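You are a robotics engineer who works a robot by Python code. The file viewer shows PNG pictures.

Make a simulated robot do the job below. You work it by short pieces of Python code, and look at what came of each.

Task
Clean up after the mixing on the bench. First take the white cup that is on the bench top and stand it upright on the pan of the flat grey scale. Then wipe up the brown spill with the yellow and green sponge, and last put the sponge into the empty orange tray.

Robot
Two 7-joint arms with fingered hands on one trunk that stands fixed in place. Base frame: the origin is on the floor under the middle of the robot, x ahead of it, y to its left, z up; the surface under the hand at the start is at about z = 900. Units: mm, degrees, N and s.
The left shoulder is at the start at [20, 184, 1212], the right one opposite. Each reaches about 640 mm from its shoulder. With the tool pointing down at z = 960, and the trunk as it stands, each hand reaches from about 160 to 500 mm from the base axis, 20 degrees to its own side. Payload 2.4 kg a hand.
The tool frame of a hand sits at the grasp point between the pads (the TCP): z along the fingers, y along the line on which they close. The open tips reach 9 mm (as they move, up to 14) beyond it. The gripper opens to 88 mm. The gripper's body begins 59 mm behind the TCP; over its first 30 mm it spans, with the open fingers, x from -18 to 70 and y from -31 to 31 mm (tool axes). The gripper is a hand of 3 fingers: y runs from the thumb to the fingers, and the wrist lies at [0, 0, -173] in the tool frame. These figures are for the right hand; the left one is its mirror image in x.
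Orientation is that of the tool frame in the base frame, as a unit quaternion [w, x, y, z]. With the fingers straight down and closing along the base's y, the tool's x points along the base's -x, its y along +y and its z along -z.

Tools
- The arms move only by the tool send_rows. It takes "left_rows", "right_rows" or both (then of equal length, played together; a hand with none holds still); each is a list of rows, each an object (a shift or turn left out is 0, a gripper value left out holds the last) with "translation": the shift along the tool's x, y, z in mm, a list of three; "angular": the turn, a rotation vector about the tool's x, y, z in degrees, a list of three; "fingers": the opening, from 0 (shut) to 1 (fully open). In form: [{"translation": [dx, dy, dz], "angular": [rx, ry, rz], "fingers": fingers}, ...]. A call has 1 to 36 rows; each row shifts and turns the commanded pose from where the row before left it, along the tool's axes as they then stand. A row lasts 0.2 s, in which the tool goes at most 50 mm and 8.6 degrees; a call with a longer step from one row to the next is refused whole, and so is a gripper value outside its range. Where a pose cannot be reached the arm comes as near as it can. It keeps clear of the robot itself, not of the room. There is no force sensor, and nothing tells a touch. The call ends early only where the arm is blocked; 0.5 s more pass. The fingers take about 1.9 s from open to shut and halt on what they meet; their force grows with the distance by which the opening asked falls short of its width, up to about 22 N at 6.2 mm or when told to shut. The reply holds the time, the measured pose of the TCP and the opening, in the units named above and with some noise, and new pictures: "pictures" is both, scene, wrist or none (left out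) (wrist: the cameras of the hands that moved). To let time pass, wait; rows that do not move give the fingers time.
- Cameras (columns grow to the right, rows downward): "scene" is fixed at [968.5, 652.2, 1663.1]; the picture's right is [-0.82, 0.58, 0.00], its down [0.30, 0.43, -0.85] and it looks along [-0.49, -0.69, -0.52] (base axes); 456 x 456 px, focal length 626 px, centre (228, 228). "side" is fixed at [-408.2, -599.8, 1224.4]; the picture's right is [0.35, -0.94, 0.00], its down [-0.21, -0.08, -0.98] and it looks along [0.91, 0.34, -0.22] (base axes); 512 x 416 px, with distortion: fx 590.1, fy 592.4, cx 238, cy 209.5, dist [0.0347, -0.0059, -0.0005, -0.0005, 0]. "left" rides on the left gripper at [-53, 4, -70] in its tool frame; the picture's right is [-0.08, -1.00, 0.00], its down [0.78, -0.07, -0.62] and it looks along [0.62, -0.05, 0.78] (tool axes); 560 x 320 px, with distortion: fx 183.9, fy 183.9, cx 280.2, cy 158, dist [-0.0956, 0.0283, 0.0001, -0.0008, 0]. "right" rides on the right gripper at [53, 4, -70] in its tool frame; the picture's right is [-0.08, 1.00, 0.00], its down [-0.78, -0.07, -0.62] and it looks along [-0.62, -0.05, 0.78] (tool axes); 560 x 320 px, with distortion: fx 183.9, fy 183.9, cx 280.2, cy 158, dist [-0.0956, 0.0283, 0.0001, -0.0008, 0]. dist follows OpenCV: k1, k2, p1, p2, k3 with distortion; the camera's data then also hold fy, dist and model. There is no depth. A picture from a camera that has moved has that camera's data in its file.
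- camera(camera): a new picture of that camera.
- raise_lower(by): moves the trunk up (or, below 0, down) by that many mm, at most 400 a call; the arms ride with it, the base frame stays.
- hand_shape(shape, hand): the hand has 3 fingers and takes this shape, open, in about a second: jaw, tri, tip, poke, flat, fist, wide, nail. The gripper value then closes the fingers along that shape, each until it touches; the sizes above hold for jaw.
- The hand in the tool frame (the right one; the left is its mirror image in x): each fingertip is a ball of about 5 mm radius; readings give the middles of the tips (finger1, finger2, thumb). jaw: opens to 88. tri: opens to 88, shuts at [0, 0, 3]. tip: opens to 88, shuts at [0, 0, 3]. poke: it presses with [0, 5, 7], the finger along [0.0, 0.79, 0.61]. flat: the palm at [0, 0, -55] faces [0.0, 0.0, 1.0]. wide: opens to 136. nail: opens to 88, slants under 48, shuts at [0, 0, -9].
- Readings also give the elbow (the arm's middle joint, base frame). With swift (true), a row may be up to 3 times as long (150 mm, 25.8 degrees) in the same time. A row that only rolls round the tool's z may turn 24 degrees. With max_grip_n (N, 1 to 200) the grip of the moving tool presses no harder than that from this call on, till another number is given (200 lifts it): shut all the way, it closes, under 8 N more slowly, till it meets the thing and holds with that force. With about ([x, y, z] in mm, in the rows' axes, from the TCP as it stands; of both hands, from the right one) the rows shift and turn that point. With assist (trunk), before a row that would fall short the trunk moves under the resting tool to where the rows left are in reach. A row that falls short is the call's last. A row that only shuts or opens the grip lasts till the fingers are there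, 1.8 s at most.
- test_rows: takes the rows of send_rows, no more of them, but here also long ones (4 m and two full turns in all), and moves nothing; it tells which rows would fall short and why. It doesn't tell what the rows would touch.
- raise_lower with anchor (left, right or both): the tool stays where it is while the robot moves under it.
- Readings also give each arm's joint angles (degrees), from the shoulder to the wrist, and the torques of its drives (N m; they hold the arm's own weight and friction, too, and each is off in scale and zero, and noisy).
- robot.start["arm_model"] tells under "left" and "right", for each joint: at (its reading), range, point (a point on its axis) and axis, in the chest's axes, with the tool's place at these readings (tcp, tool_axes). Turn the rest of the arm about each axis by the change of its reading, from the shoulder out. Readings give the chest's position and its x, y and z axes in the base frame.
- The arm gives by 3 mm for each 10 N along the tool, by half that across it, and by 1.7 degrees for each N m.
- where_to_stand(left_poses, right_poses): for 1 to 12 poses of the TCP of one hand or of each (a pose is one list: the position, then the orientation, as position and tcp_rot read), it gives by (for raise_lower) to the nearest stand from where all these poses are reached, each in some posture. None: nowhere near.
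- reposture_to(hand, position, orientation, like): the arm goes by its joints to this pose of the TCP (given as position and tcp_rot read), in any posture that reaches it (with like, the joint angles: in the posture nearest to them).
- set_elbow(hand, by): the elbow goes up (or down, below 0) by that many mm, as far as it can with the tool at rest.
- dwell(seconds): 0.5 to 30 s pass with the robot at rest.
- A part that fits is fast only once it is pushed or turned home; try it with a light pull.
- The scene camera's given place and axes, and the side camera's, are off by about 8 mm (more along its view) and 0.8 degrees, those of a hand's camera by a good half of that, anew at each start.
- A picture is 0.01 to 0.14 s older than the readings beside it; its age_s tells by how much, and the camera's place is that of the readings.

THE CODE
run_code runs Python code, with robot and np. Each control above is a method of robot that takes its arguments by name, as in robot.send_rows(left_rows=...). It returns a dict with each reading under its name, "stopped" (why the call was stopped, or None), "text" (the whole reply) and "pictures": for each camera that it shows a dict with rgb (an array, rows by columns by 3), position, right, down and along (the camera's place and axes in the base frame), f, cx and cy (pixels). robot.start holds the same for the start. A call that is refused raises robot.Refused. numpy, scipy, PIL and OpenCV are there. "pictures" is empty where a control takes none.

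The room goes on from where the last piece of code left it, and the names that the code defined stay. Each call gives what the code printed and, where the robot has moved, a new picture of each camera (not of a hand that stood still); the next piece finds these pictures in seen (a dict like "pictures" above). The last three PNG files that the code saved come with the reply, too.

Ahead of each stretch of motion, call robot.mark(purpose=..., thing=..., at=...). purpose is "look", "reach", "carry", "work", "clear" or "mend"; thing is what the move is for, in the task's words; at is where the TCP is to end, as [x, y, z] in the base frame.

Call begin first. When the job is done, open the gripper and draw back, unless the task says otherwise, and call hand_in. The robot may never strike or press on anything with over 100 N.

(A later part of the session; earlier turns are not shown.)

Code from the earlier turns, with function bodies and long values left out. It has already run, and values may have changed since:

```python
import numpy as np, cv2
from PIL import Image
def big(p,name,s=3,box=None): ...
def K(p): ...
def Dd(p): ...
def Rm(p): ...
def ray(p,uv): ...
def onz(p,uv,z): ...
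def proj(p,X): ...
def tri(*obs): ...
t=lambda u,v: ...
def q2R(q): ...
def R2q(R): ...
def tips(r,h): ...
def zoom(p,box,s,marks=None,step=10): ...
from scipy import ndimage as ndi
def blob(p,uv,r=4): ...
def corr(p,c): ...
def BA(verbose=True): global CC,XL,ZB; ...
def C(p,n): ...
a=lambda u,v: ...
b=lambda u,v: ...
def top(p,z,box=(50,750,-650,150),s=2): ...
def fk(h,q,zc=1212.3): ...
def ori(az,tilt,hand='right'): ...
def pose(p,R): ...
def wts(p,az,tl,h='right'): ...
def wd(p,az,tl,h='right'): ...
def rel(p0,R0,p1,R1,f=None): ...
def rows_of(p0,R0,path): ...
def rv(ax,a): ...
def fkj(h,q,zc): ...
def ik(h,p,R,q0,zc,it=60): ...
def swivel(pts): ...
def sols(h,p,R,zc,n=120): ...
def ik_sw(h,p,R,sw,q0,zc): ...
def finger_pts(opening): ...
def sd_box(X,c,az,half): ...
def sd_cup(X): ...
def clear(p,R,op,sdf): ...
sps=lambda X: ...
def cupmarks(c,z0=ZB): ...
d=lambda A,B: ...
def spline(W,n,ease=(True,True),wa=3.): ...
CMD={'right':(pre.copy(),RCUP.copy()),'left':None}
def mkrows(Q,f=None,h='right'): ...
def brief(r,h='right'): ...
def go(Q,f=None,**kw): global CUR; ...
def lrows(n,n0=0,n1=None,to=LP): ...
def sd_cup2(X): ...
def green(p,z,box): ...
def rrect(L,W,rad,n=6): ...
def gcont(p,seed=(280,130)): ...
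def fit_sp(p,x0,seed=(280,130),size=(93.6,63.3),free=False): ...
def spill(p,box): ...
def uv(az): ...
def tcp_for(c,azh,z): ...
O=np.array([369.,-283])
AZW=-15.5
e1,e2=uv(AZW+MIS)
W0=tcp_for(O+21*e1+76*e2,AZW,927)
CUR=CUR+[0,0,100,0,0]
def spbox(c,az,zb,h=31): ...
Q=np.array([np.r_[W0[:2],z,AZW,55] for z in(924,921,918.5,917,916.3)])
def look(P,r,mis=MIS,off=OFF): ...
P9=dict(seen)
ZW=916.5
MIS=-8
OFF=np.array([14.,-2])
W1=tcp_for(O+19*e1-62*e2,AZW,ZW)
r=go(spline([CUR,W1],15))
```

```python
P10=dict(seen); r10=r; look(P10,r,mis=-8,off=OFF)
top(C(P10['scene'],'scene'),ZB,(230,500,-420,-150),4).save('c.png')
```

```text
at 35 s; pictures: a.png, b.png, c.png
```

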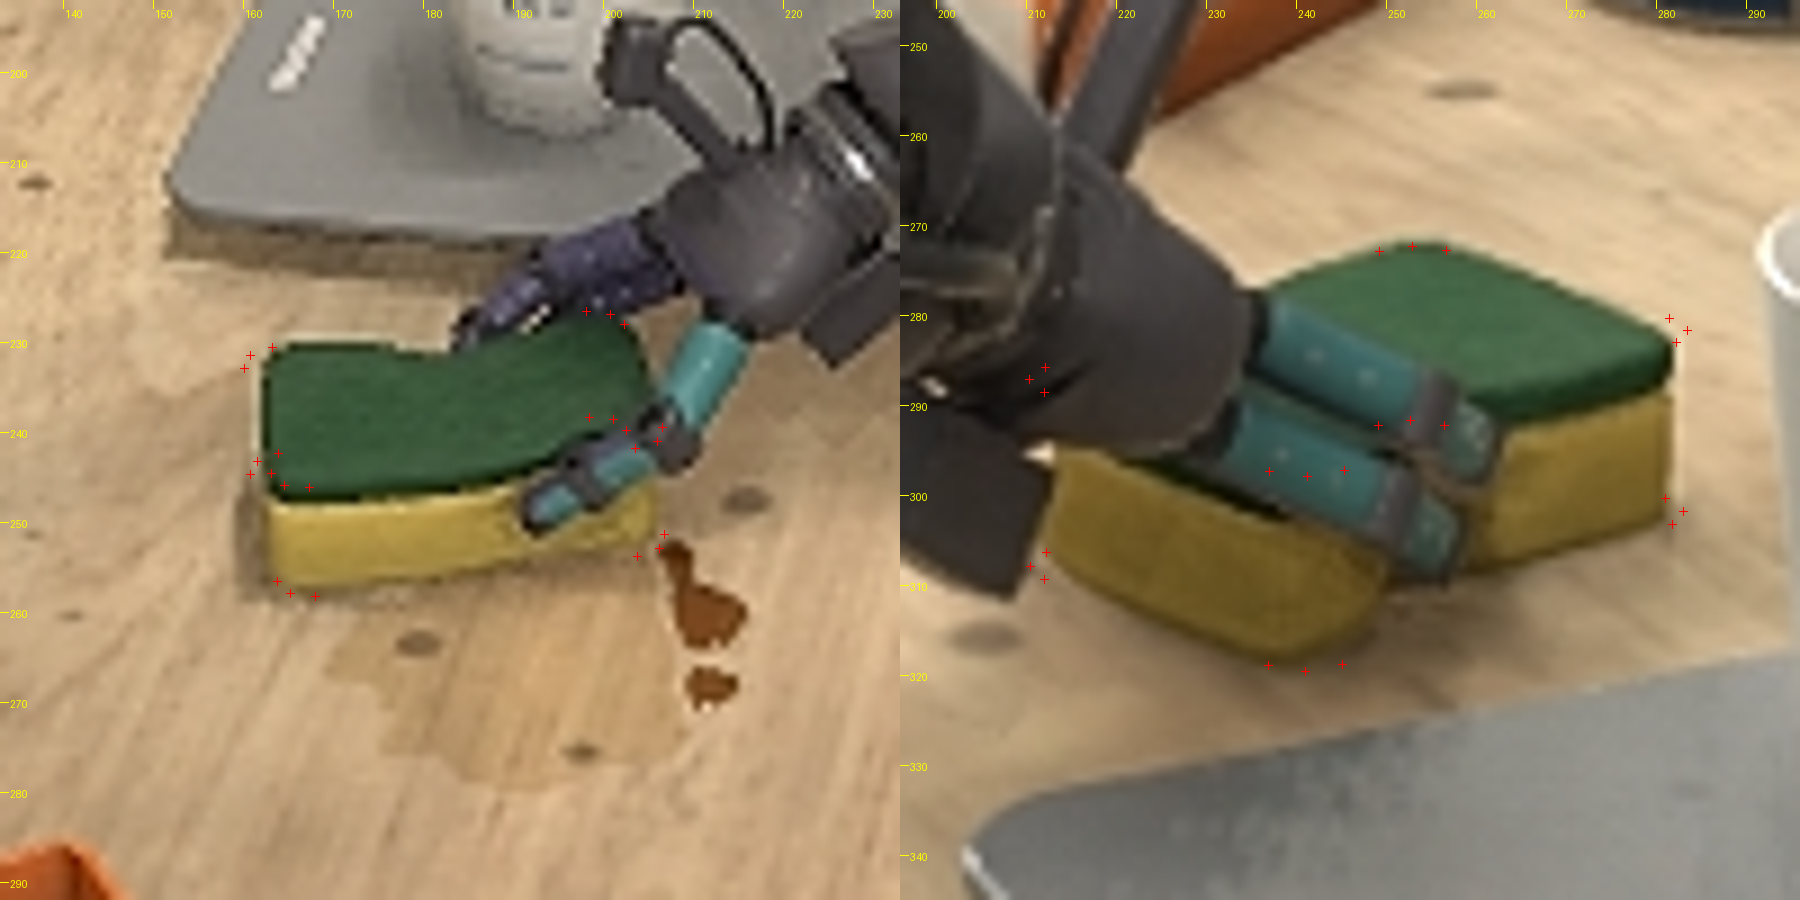

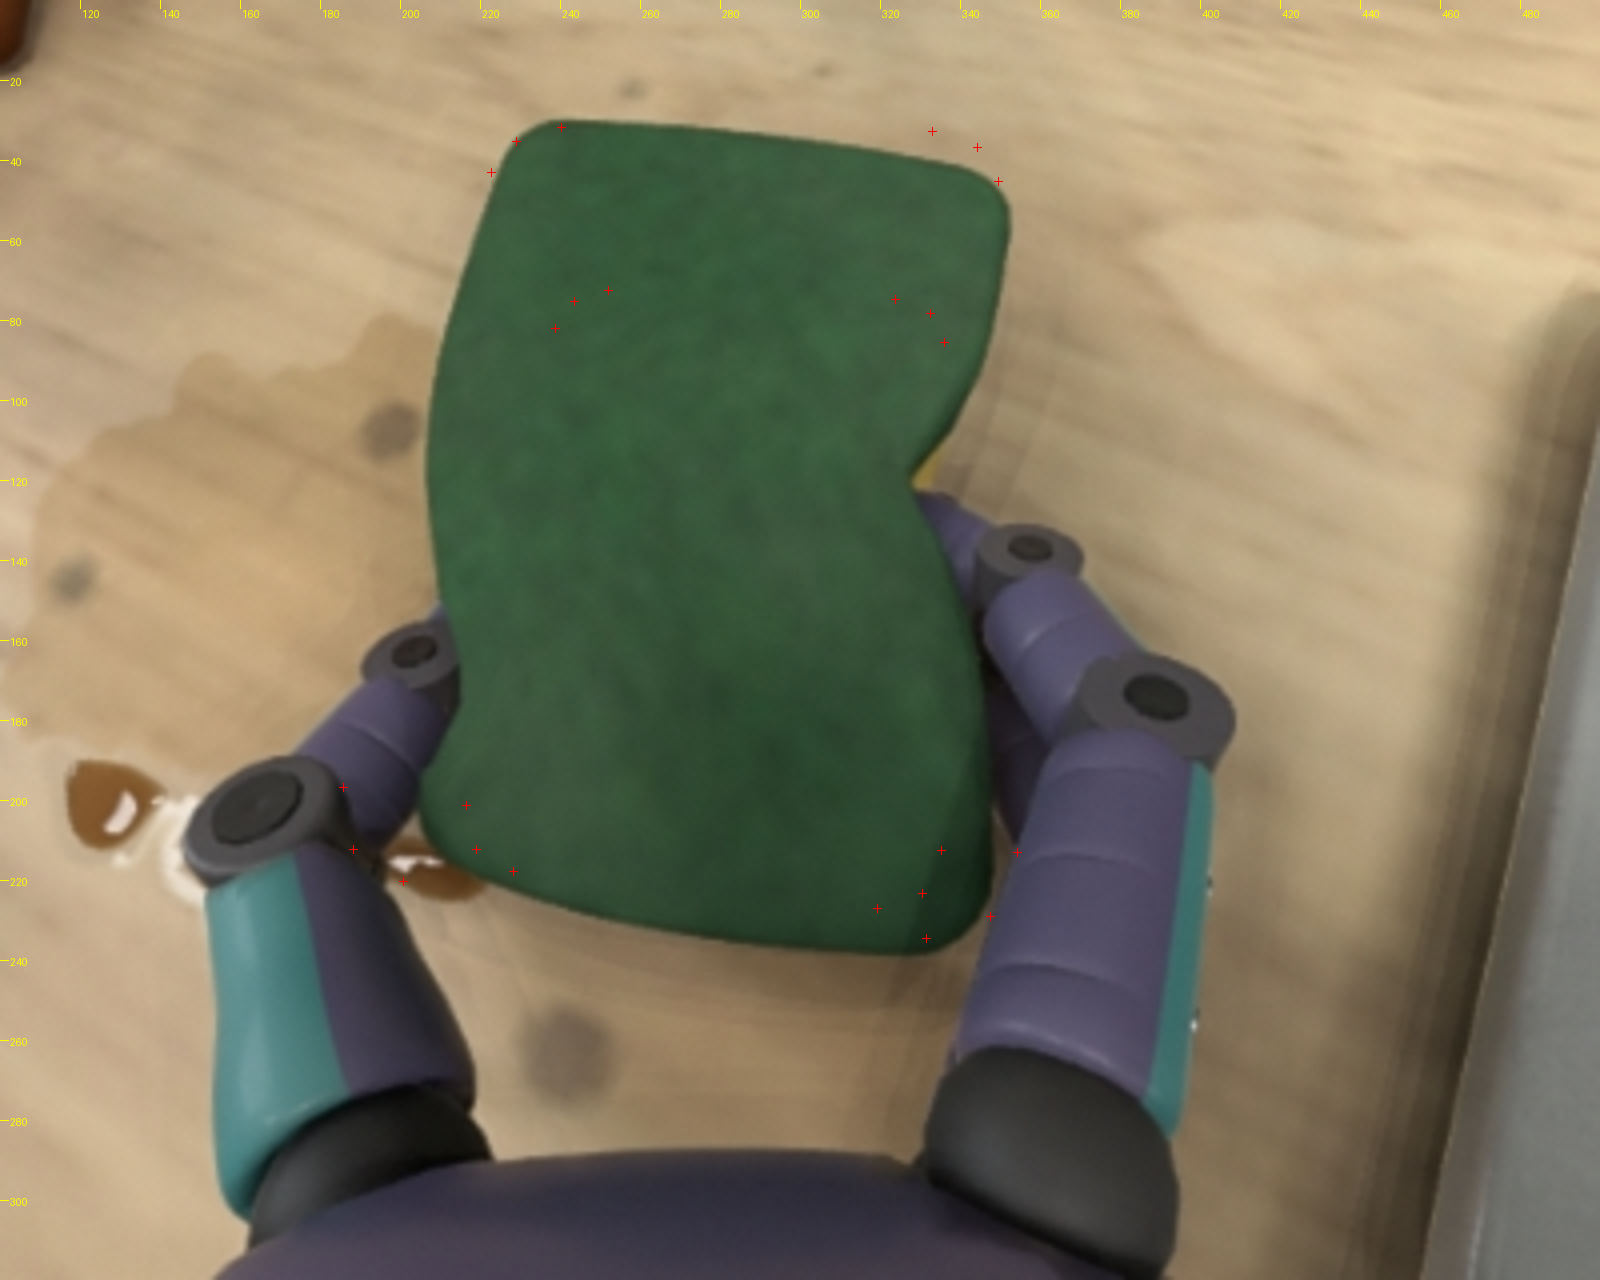

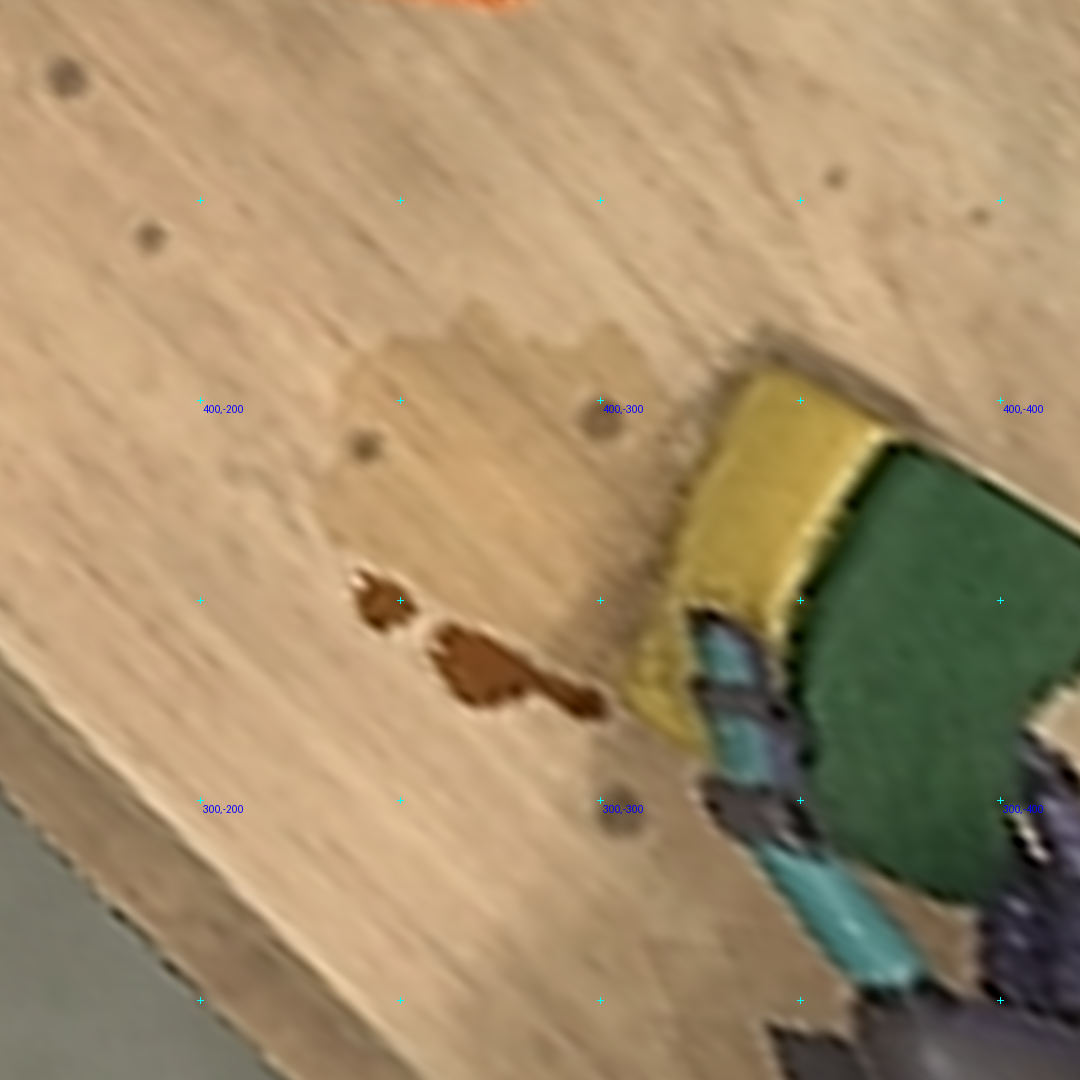

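```python
wp=lambda s1,s2,z=ZW:tcp_for(O+s1*e1+s2*e2,AZW,z)
W2=wp(-17,80)
robot.mark(purpose='work',thing='wipe the brown spill with the sponge',at=[float(v) for v in W2[:3]])
r=go(spline([CUR,wp(2,-67),wp(-14,-58),wp(-18,-35),wp(-18,20),W2],19))
```

```text
t 38.8 stopped None pos [380.0, -201.1, 917.1] cmd [ 381.7 -199.7  916.5] roterr [-0.1 -0.2 -0. ] open 42.1 tips [[7.0, 28.4, 4.2], [-7.6, 26.8, 4.3], [0.0, -26.2, 2.7]] 
 q [109.2, 25.0, 23.6, 123.4, 17.5, 72.7, 59.0] tq [5.55, -0.77, 1.43, -0.21, -0.2, 0.04, -0.03] elbow [235.1, -278.4, 1208.3] chest [0.8, -0.5, 1156.7]
at 39 s; pictures: scene, right, side
```

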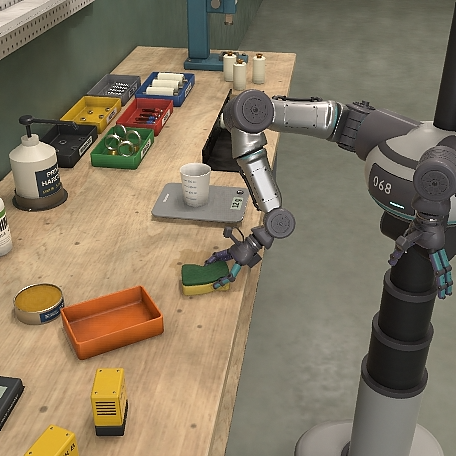

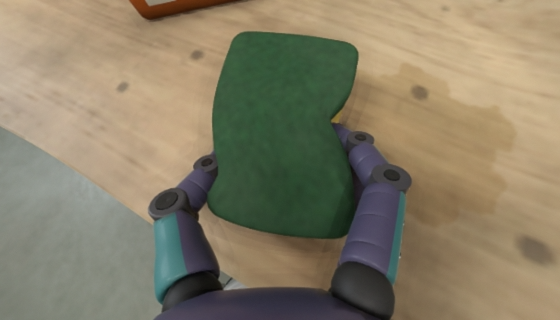

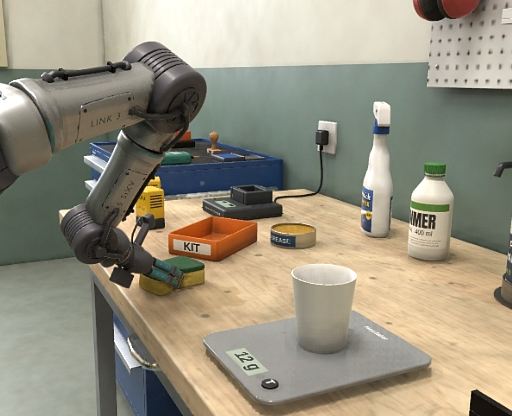

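```python
P11=dict(seen); r11=r; look(P11,r,mis=-8,off=OFF)
im=Image.new('RGB',(1620,810)); im.paste(top(C(P11['right'],'right'),ZB,(230,500,-420,-150),3),(0,0)); im.paste(top(C(P11['side'],'side'),ZB,(230,500,-420,-150),3),(810,0)); im.save('c.png')
```

```text
at 39 s; pictures: a.png, b.png, c.png
```

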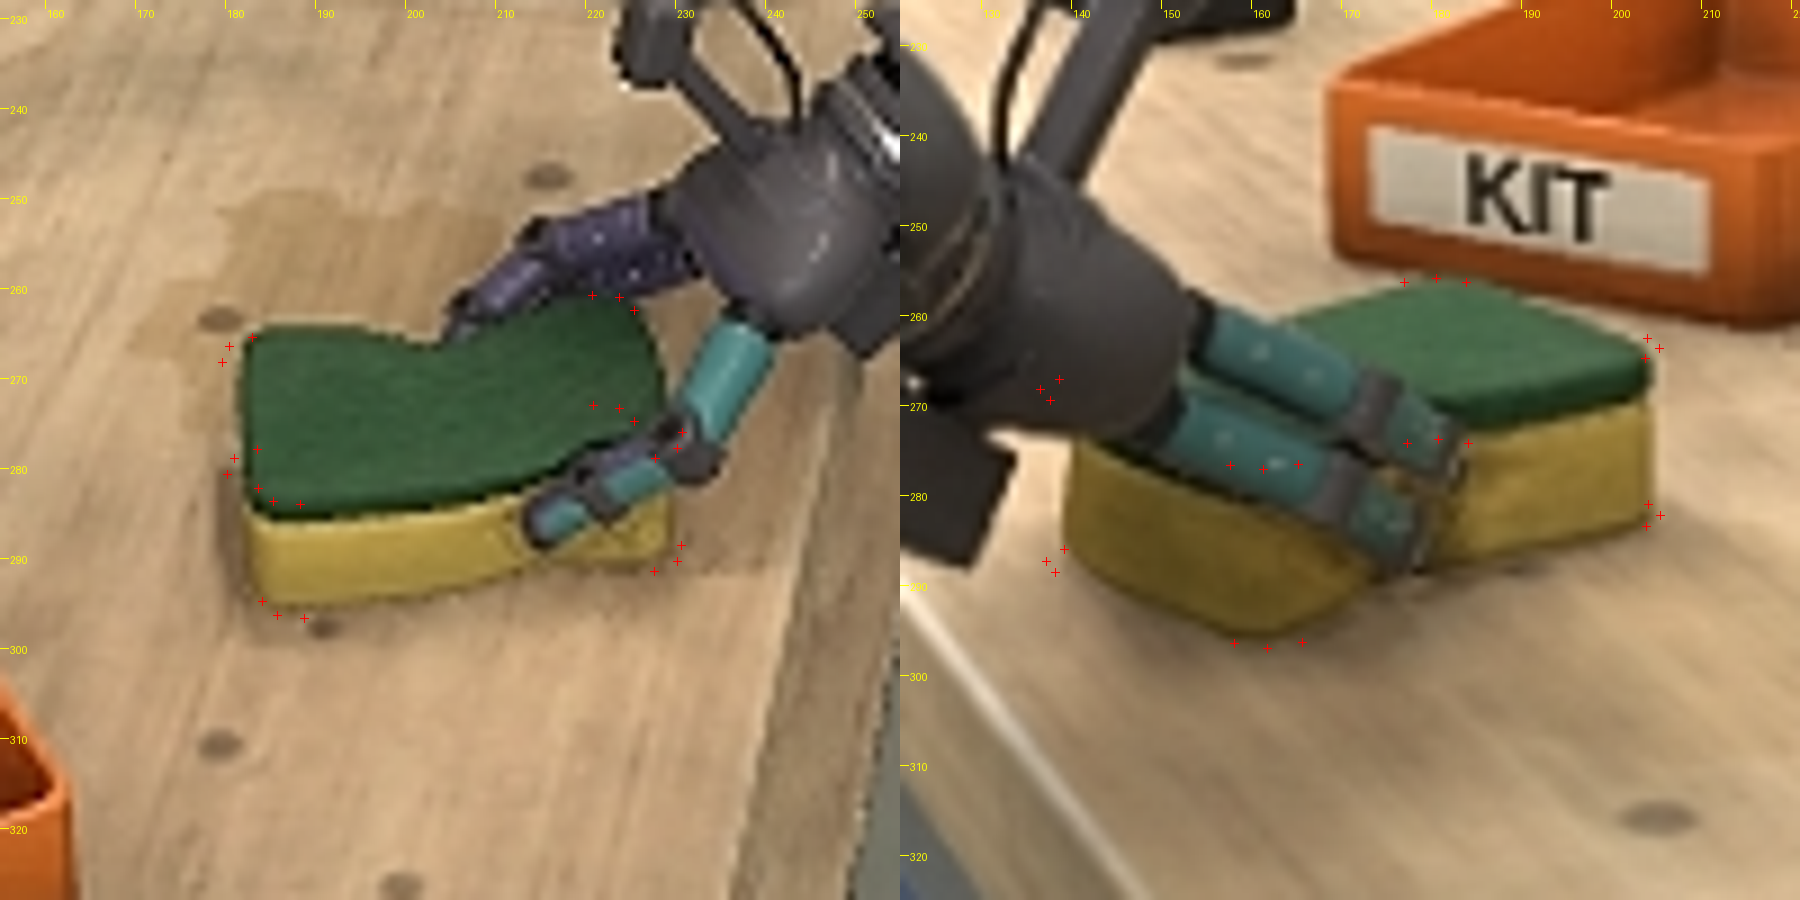

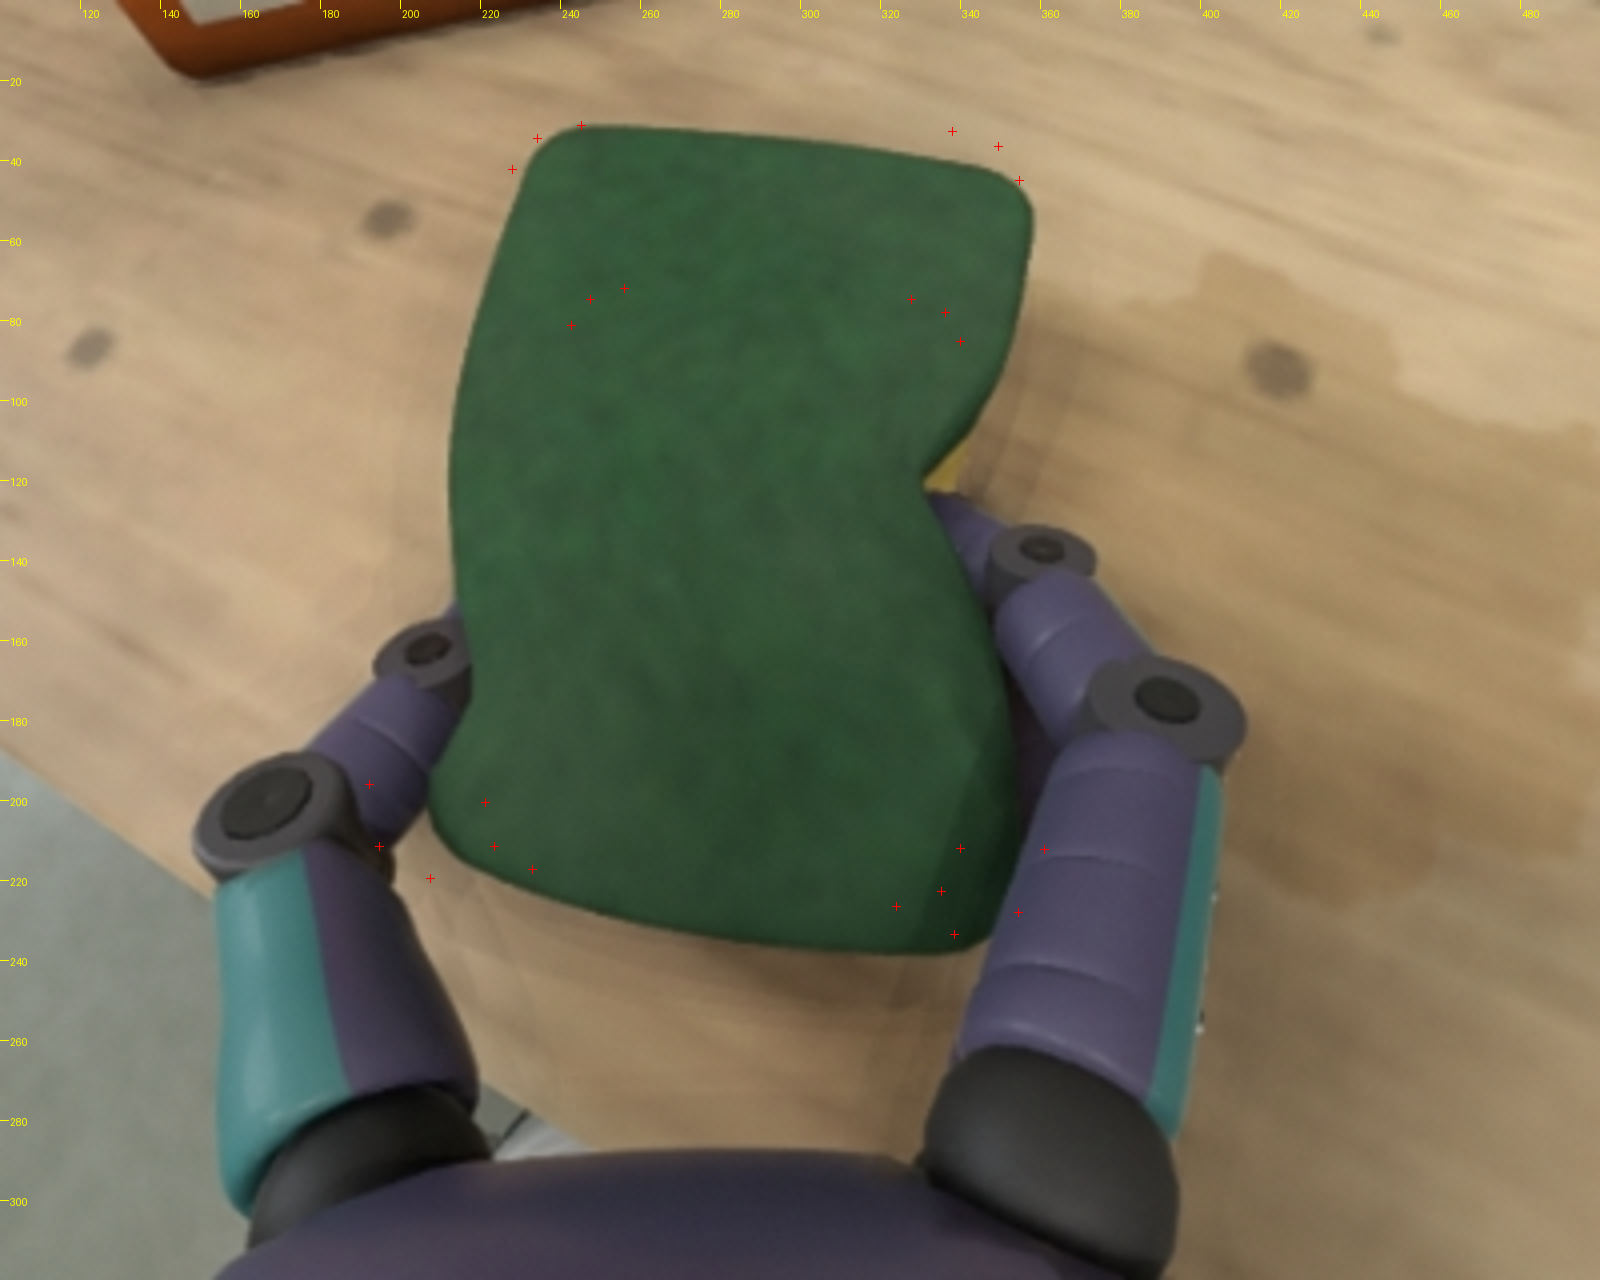

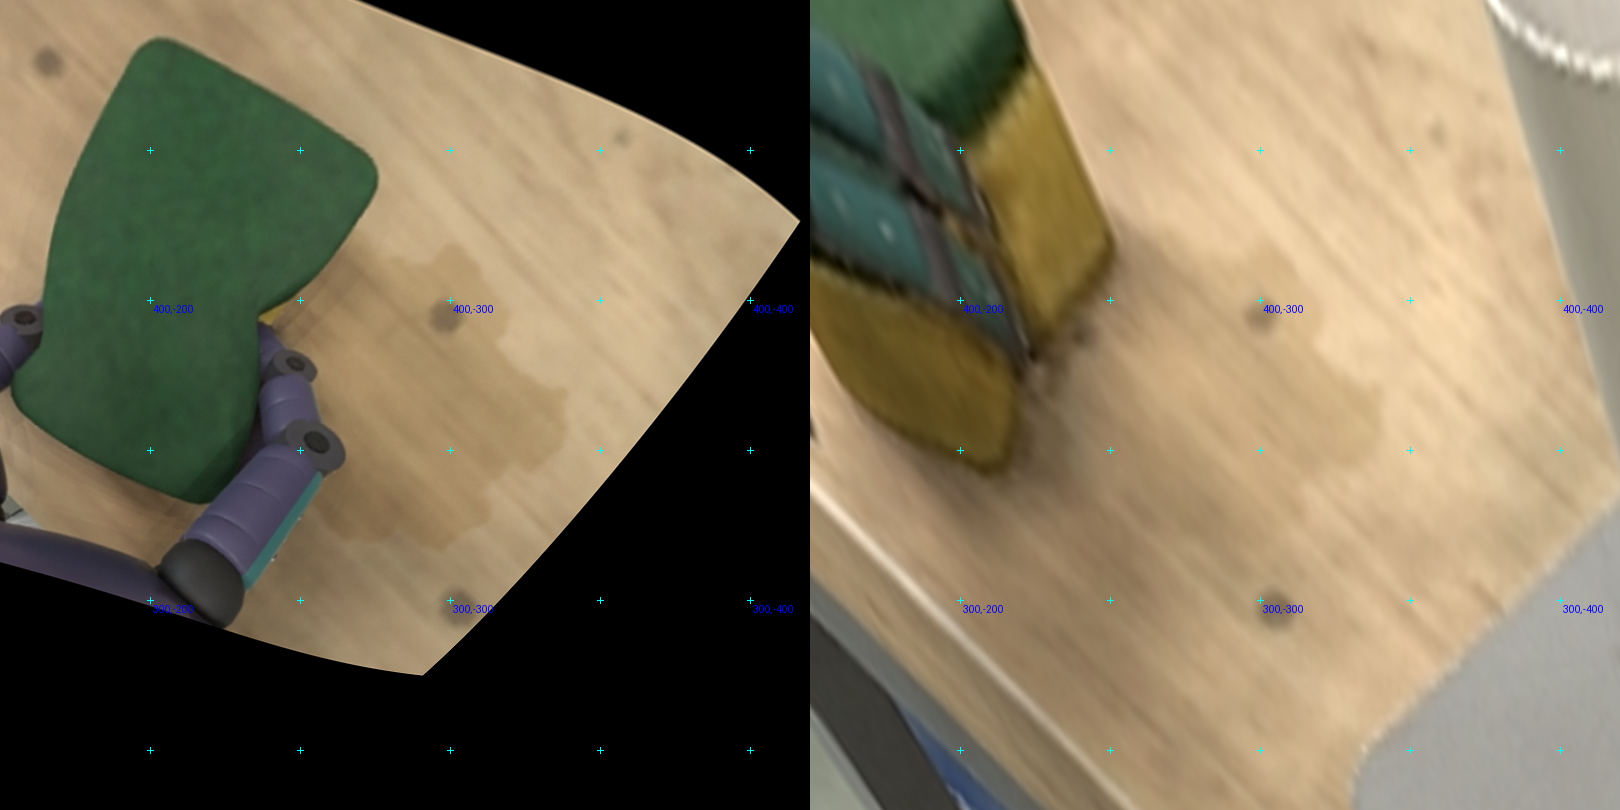

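```python
def tint(p,box=(290,450,-370,-200),s=4):
    im=np.array(top(p,ZB,box,s)).astype(float)+1
    im=ndi.gaussian_filter(im,(3,3,0)); return np.log(im[...,2]/np.sqrt(im[...,0]*im[...,1]))
ms=[tint(C(P[n],n)) for P,n in((P10,'scene'),(P11,'scene'),(P11,'side'),(P10,'right'),(P11,'right'))]
def show(ms,name):
    im=Image.new('RGB',(680*3,640*2))
    for i,m in enumerate(ms):
        ref=np.median(m[20:100,450:600]); im.paste(Image.fromarray(cv2.applyColorMap(np.clip((ref-m+.05)/.35*255,0,255).astype('u1'),cv2.COLORMAP_VIRIDIS)[...,::-1]),(680*(i%3),640*(i//3)))
    im.save(name)
show(ms,'a.png')
def at(m,x,y): i,j=int((450-x)*4),int((-200-y)*4); return m[i-12:i+12,j-12:j+12].mean()
for xy in[(408,-300),(390,-285),(375,-280),(365,-300),(360,-328),(330,-290),(425,-320),(385,-335)]:
    print(xy,[round(at(m,*xy),3) for m in ms])
```

```text
(408, -300) [np.float64(-0.469), np.float64(-0.435), np.float64(-0.354), np.float64(-0.414), np.float64(-0.406)]
(390, -285) [np.float64(-0.461), np.float64(-0.274), np.float64(-0.363), np.float64(-0.395), np.float64(-0.414)]
(375, -280) [np.float64(-0.448), np.float64(-0.418), np.float64(-0.36), np.float64(-0.376), np.float64(-0.415)]
(365, -300) [np.float64(-0.472), np.float64(-0.44), np.float64(-0.373), np.float64(-0.381), np.float64(-0.41)]
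(360, -328) [np.float64(-0.847), np.float64(-0.434), np.float64(-0.366), np.float64(-0.165), np.float64(-0.402)]
(330, -290) [np.float64(-0.717), np.float64(-0.466), np.float64(-0.374), np.float64(-0.297), np.float64(-0.431)]
(425, -320) [np.float64(-0.339), np.float64(-0.329), np.float64(-0.289), np.float64(-0.262), np.float64(-0.289)]
(385, -335) [np.float64(-0.815), np.float64(-0.334), np.float64(-0.292), np.float64(-0.167), np.float64(-0.293)]
at 39 s; pictures: none, as the robot has not moved
```

```python
import time
def film(p,n):
    m=tint(C(p,n)); return [round(float(at(m,*xy)-(at(m,425,-320)+at(m,385,-335))/2),3) for xy in[(408,-300),(385,-295),(365,-300),(360,-328),(335,-295)]]
print('before',film(P11['right'],'right'),film(P11['scene'],'scene'))
for i in range(3):
    time.sleep(2.0)
    c1=robot.camera(camera='right'); c2=robot.camera(camera='scene')
    print(c1.get('t'),film(c1['pictures']['right'],'right'),film(c2['pictures']['scene'],'scene'))
zoom(c1['pictures']['right'],(300,20,560,280),4,None,20).save('a.png')
```

```text
before [-0.115, -0.114, -0.119, -0.111, -0.125] [-0.103, -0.052, -0.109, -0.102, -0.113]
None [-0.112, -0.114, -0.119, -0.11, -0.123] [-0.105, -0.051, -0.109, -0.105, -0.118]
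None [-0.111, -0.114, -0.118, -0.111, -0.123] [-0.112, -0.059, -0.119, -0.108, -0.118]
None [-0.111, -0.113, -0.119, -0.109, -0.124] [-0.108, -0.056, -0.116, -0.099, -0.114]
at 39 s; pictures: a.png
```

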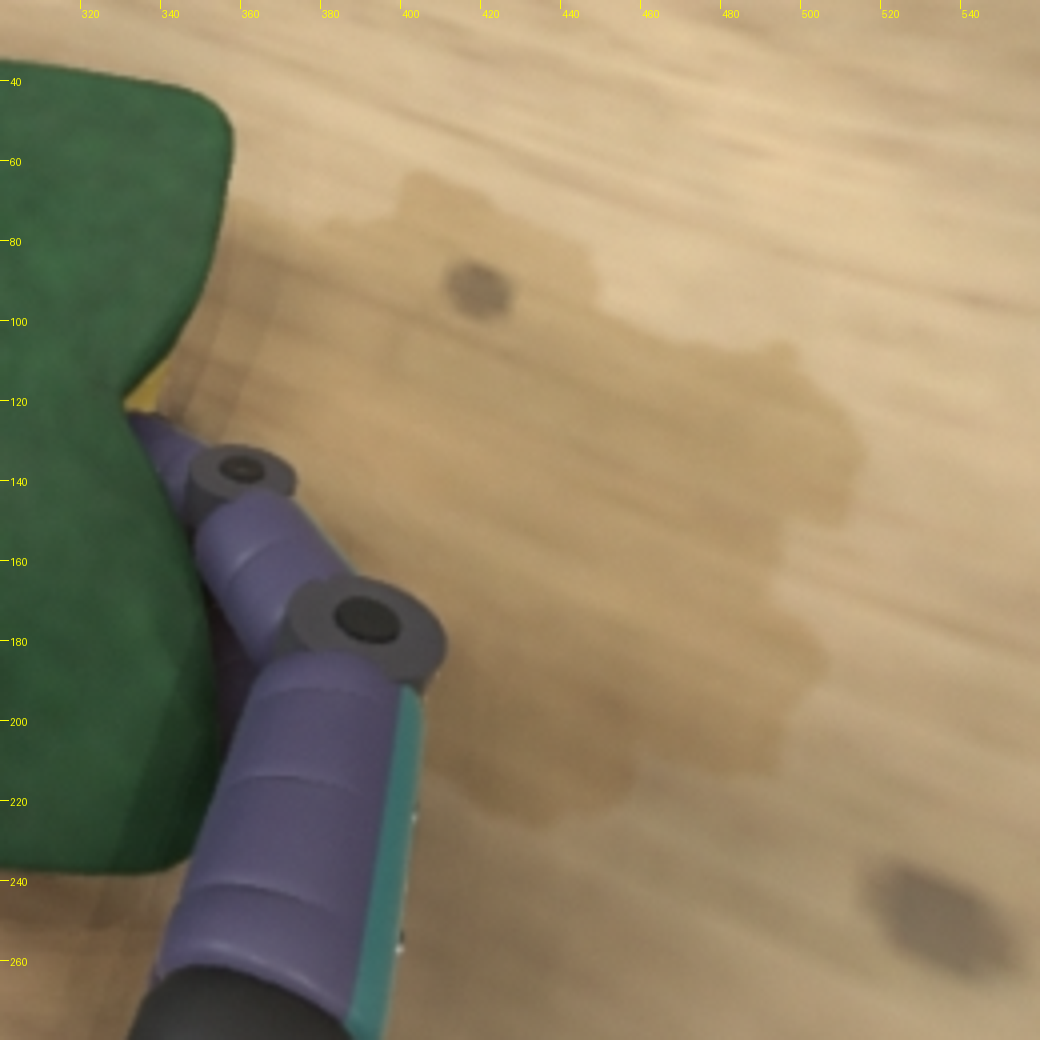

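```python
r=robot.dwell(seconds=5); brief(r)
c1=robot.camera(camera='right'); c2=robot.camera(camera='scene')
print(film(c1['pictures']['right'],'right'),film(c2['pictures']['scene'],'scene'))
zoom(c1['pictures']['right'],(300,20,560,280),4,None,20).save('a.png')
```

```text
t 43.8 stopped None pos [379.8, -201.3, 917.2] cmd [ 381.7 -199.7  916.5] roterr [-0.  -0.2  0. ] open 42.1 tips [[7.0, 28.4, 4.2], [-7.6, 26.8, 4.3], [0.0, -26.2, 2.7]] 
 q [109.2, 25.0, 23.5, 123.4, 17.5, 72.7, 59.0] tq [5.77, -0.44, 1.41, -0.07, -0.17, 0.05, -0.04] elbow [235.1, -278.4, 1208.3] chest [0.7, -0.6, 1156.7]
[-0.089, -0.093, -0.098, -0.087, -0.102] [-0.083, -0.031, -0.101, -0.081, -0.093]
at 44 s; pictures: scene, side, a.png
```

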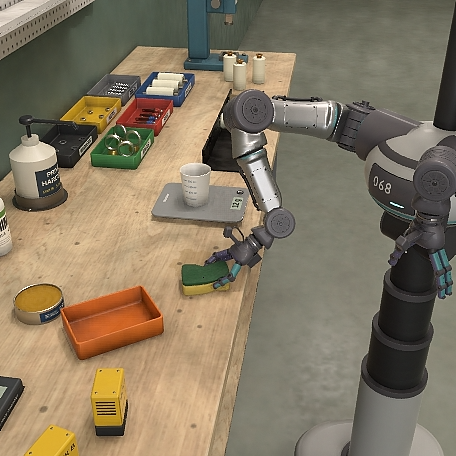

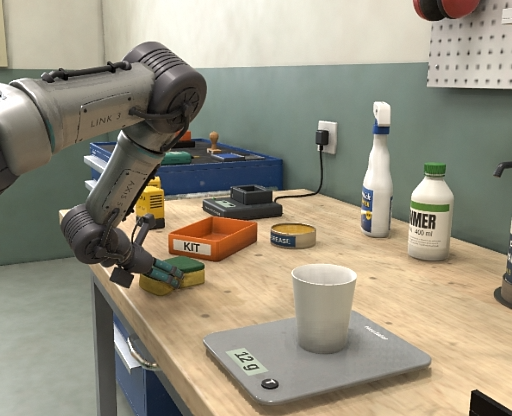

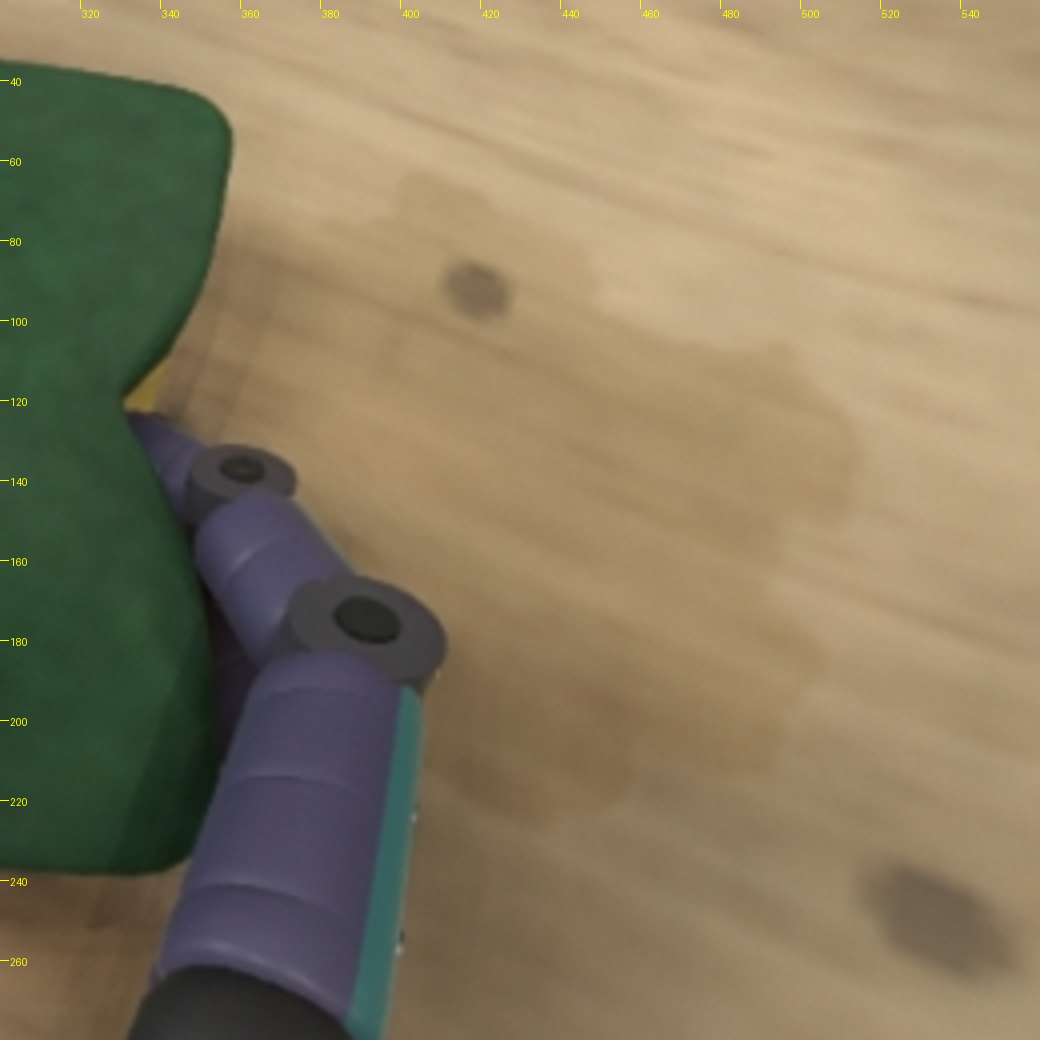

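```python
GT=np.array([583.,-188.8,929]); AZT,TLT=-5.5,48
robot.mark(purpose='carry',thing='sponge into the orange tray',at=[float(v) for v in GT])
Q=spline([CUR,np.r_[390,-199,945,-15,55],np.r_[450,-195,980,-11,53],np.r_[545,-189,982,-6.5,49.5],np.r_[GT+[-4,.5,37],AZT,TLT]],12)
print(robot.test_rows(right_rows=mkrows(np.vstack([Q,np.r_[GT,AZT,TLT]]))[0])['text'])
r=go(Q)
```

```text
every row is in reach
right fingertips at the last pose, as now bent (base frame): [[588.0, -217.0, 932.0], [578.0, -215.0, 920.0], [587.0, -163.0, 927.0]]
t 46.6 stopped None pos [580.1, -187.8, 966.6] cmd [ 579.  -188.3  966. ] roterr [0.1 0.2 0. ] open 42.1 tips [[8.0, 27.3, 4.0], [-8.9, 26.3, 4.2], [-0.3, -26.7, 2.5]] 
 q [103.5, 6.7, 17.5, 51.3, 100.0, 14.8, -22.3] tq [8.61, -0.2, 0.49, -1.81, -0.17, -0.18, -0.02] elbow [254.8, -206.7, 1187.5] chest [0.6, 0.7, 1156.0]
at 47 s; pictures: scene, right, side
```

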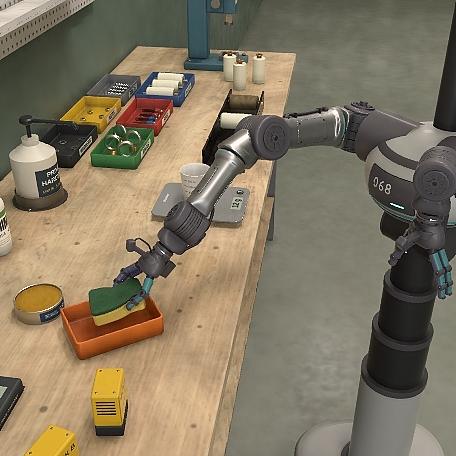

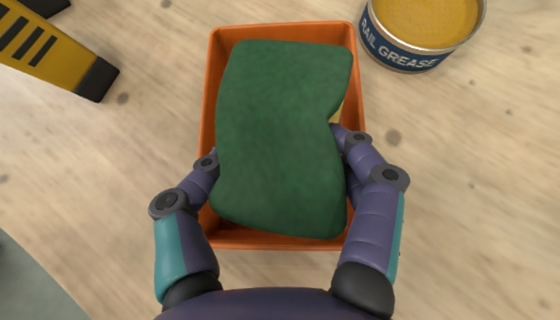

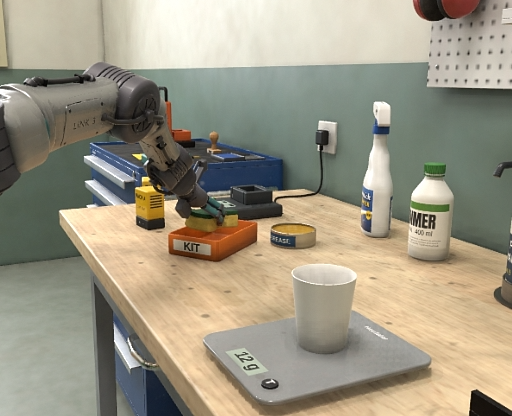

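```python
P12=dict(seen); r12=r; RC12=C(P12['right'],'right')
top(RC12,938.7,(490,720,-310,-80),5).save('a.png')
im=Image.new('RGB',(1620,810)); im.paste(top(C(P12['scene'],'scene'),ZB,(230,500,-420,-150),3),(0,0)); im.paste(top(C(P12['side'],'side'),ZB,(230,500,-420,-150),3),(810,0)); im.save('c.png')
zoom(P12['side'],(120,130,320,320),6).save('b.png')
```

```text
at 47 s; pictures: a.png, c.png, b.png
```

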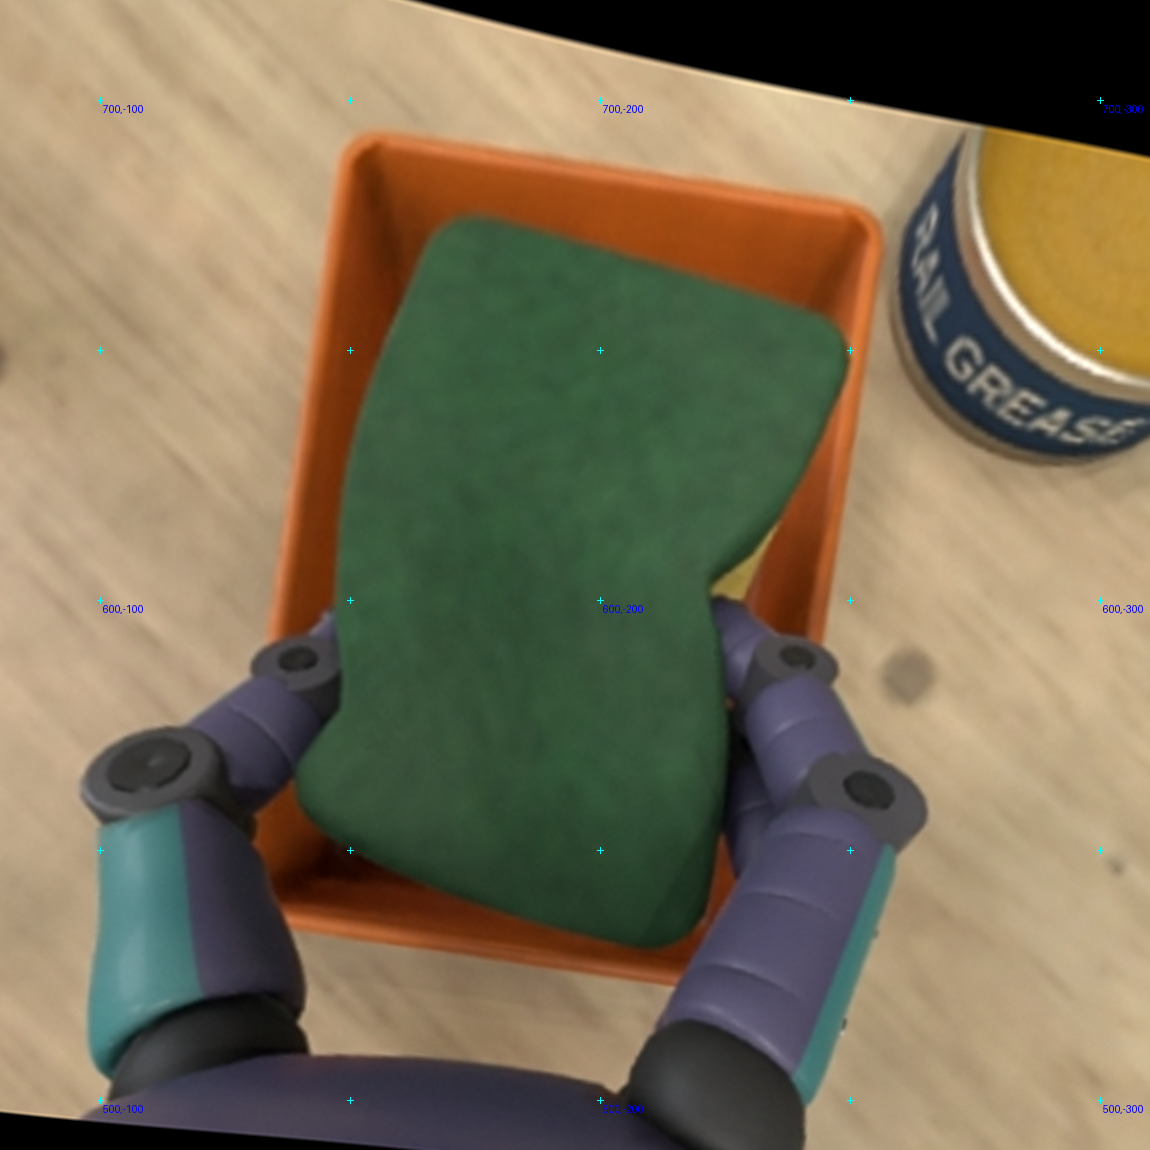

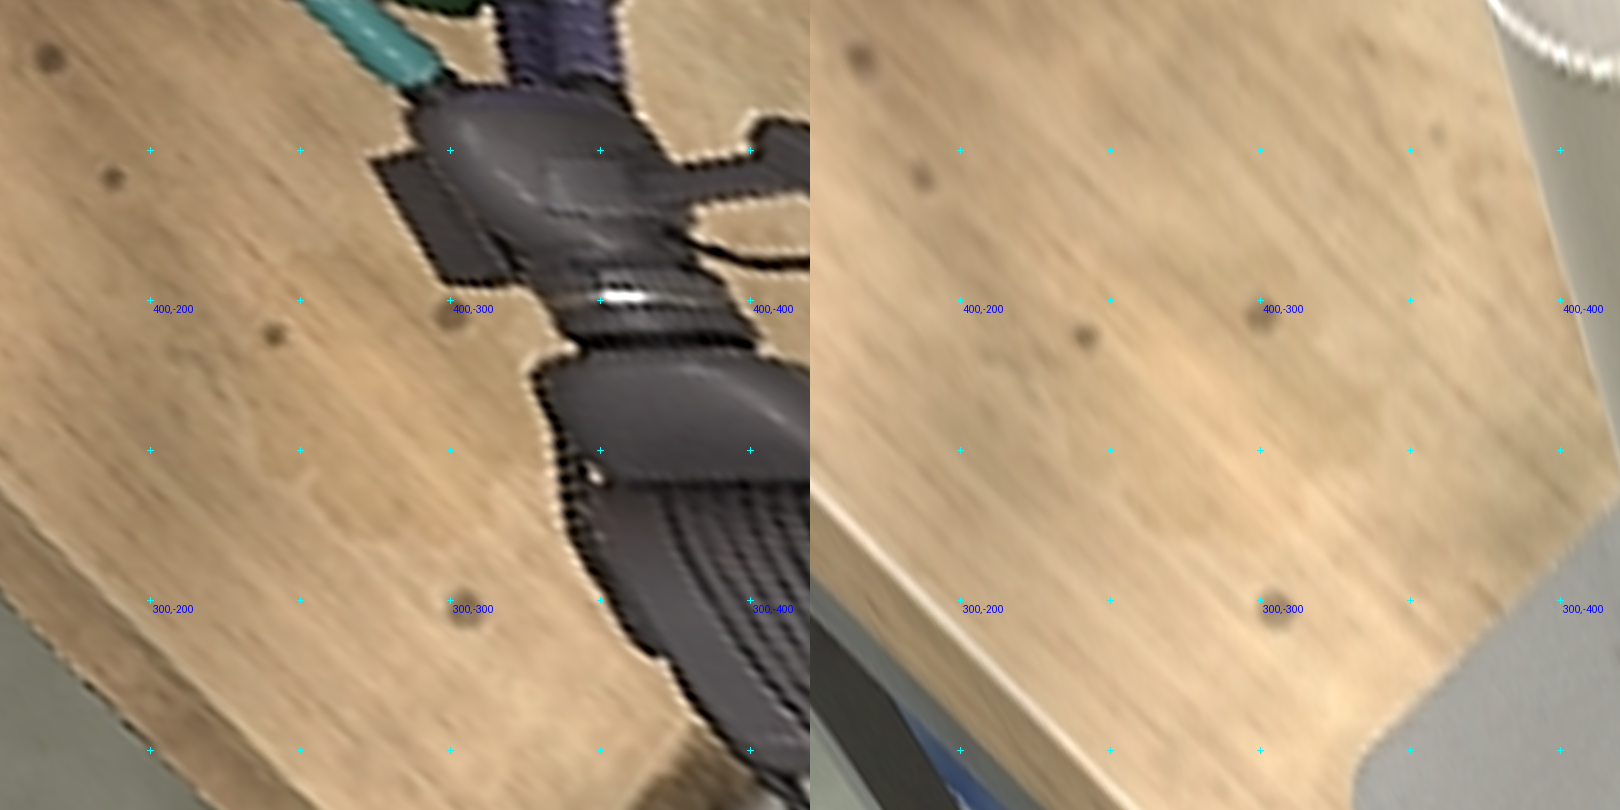

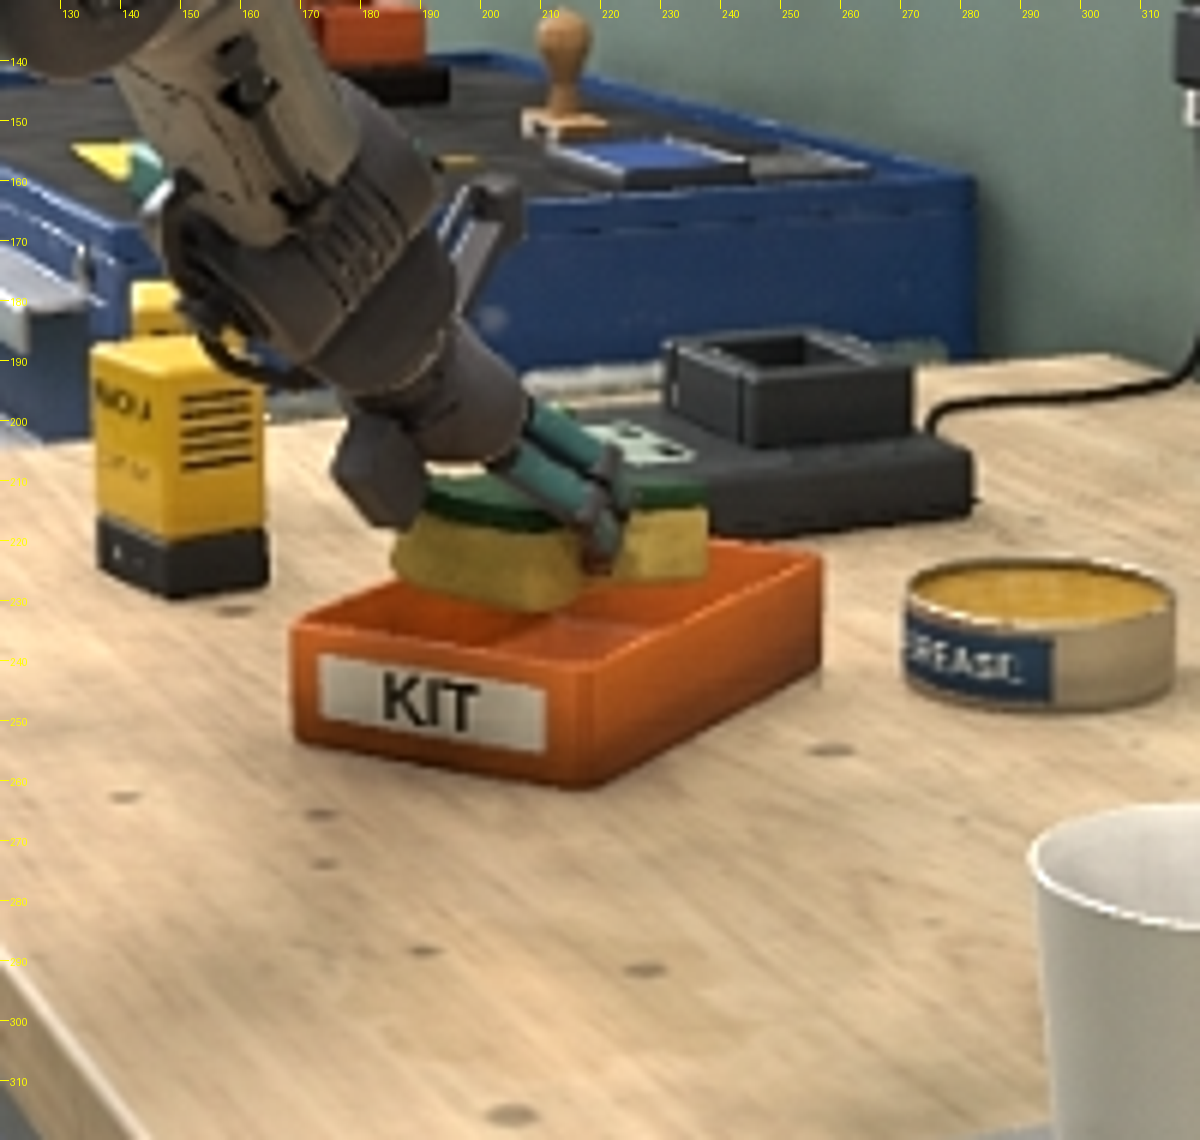

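```python
GT=np.array([583.,-188.2,928]); AZT=-6
robot.mark(purpose='carry',thing='sponge into the orange tray',at=[float(v) for v in GT])
Q=spline([CUR,np.r_[GT+[-.5,0,15],AZT,TLT],np.r_[GT,AZT,TLT]],5)
rows,path=mkrows(Q); rows.append({'fingers':0.54})
tr_=robot.test_rows(right_rows=rows)['text']; print(tr_)
if 'would fall short' not in tr_:
    r=robot.send_rows(right_rows=rows); CMD['right']=(np.array(path[-1][0]),path[-1][1]); CUR=Q[-1].copy(); brief(r)
```

```text
every row is in reach
right fingertips at the last pose, as now bent (base frame): [[588.0, -216.0, 931.0], [577.0, -214.0, 919.0], [588.0, -161.0, 926.0]]
t 48.8 stopped None pos [580.4, -189.1, 928.2] cmd [ 583.  -188.2  928. ] roterr [0.  0.4 0. ] open 74.9 tips [[7.9, 42.9, 4.2], [-8.3, 42.2, 3.8], [-0.1, -43.3, 2.9]] 
 q [94.9, 5.3, 17.6, 42.9, 99.1, 13.6, -21.5] tq [8.31, 0.26, 0.62, -1.96, -0.08, -0.09, -0.04] elbow [260.1, -199.7, 1150.8] chest [0.5, 0.6, 1156.0]
at 49 s; pictures: scene, right, side
```

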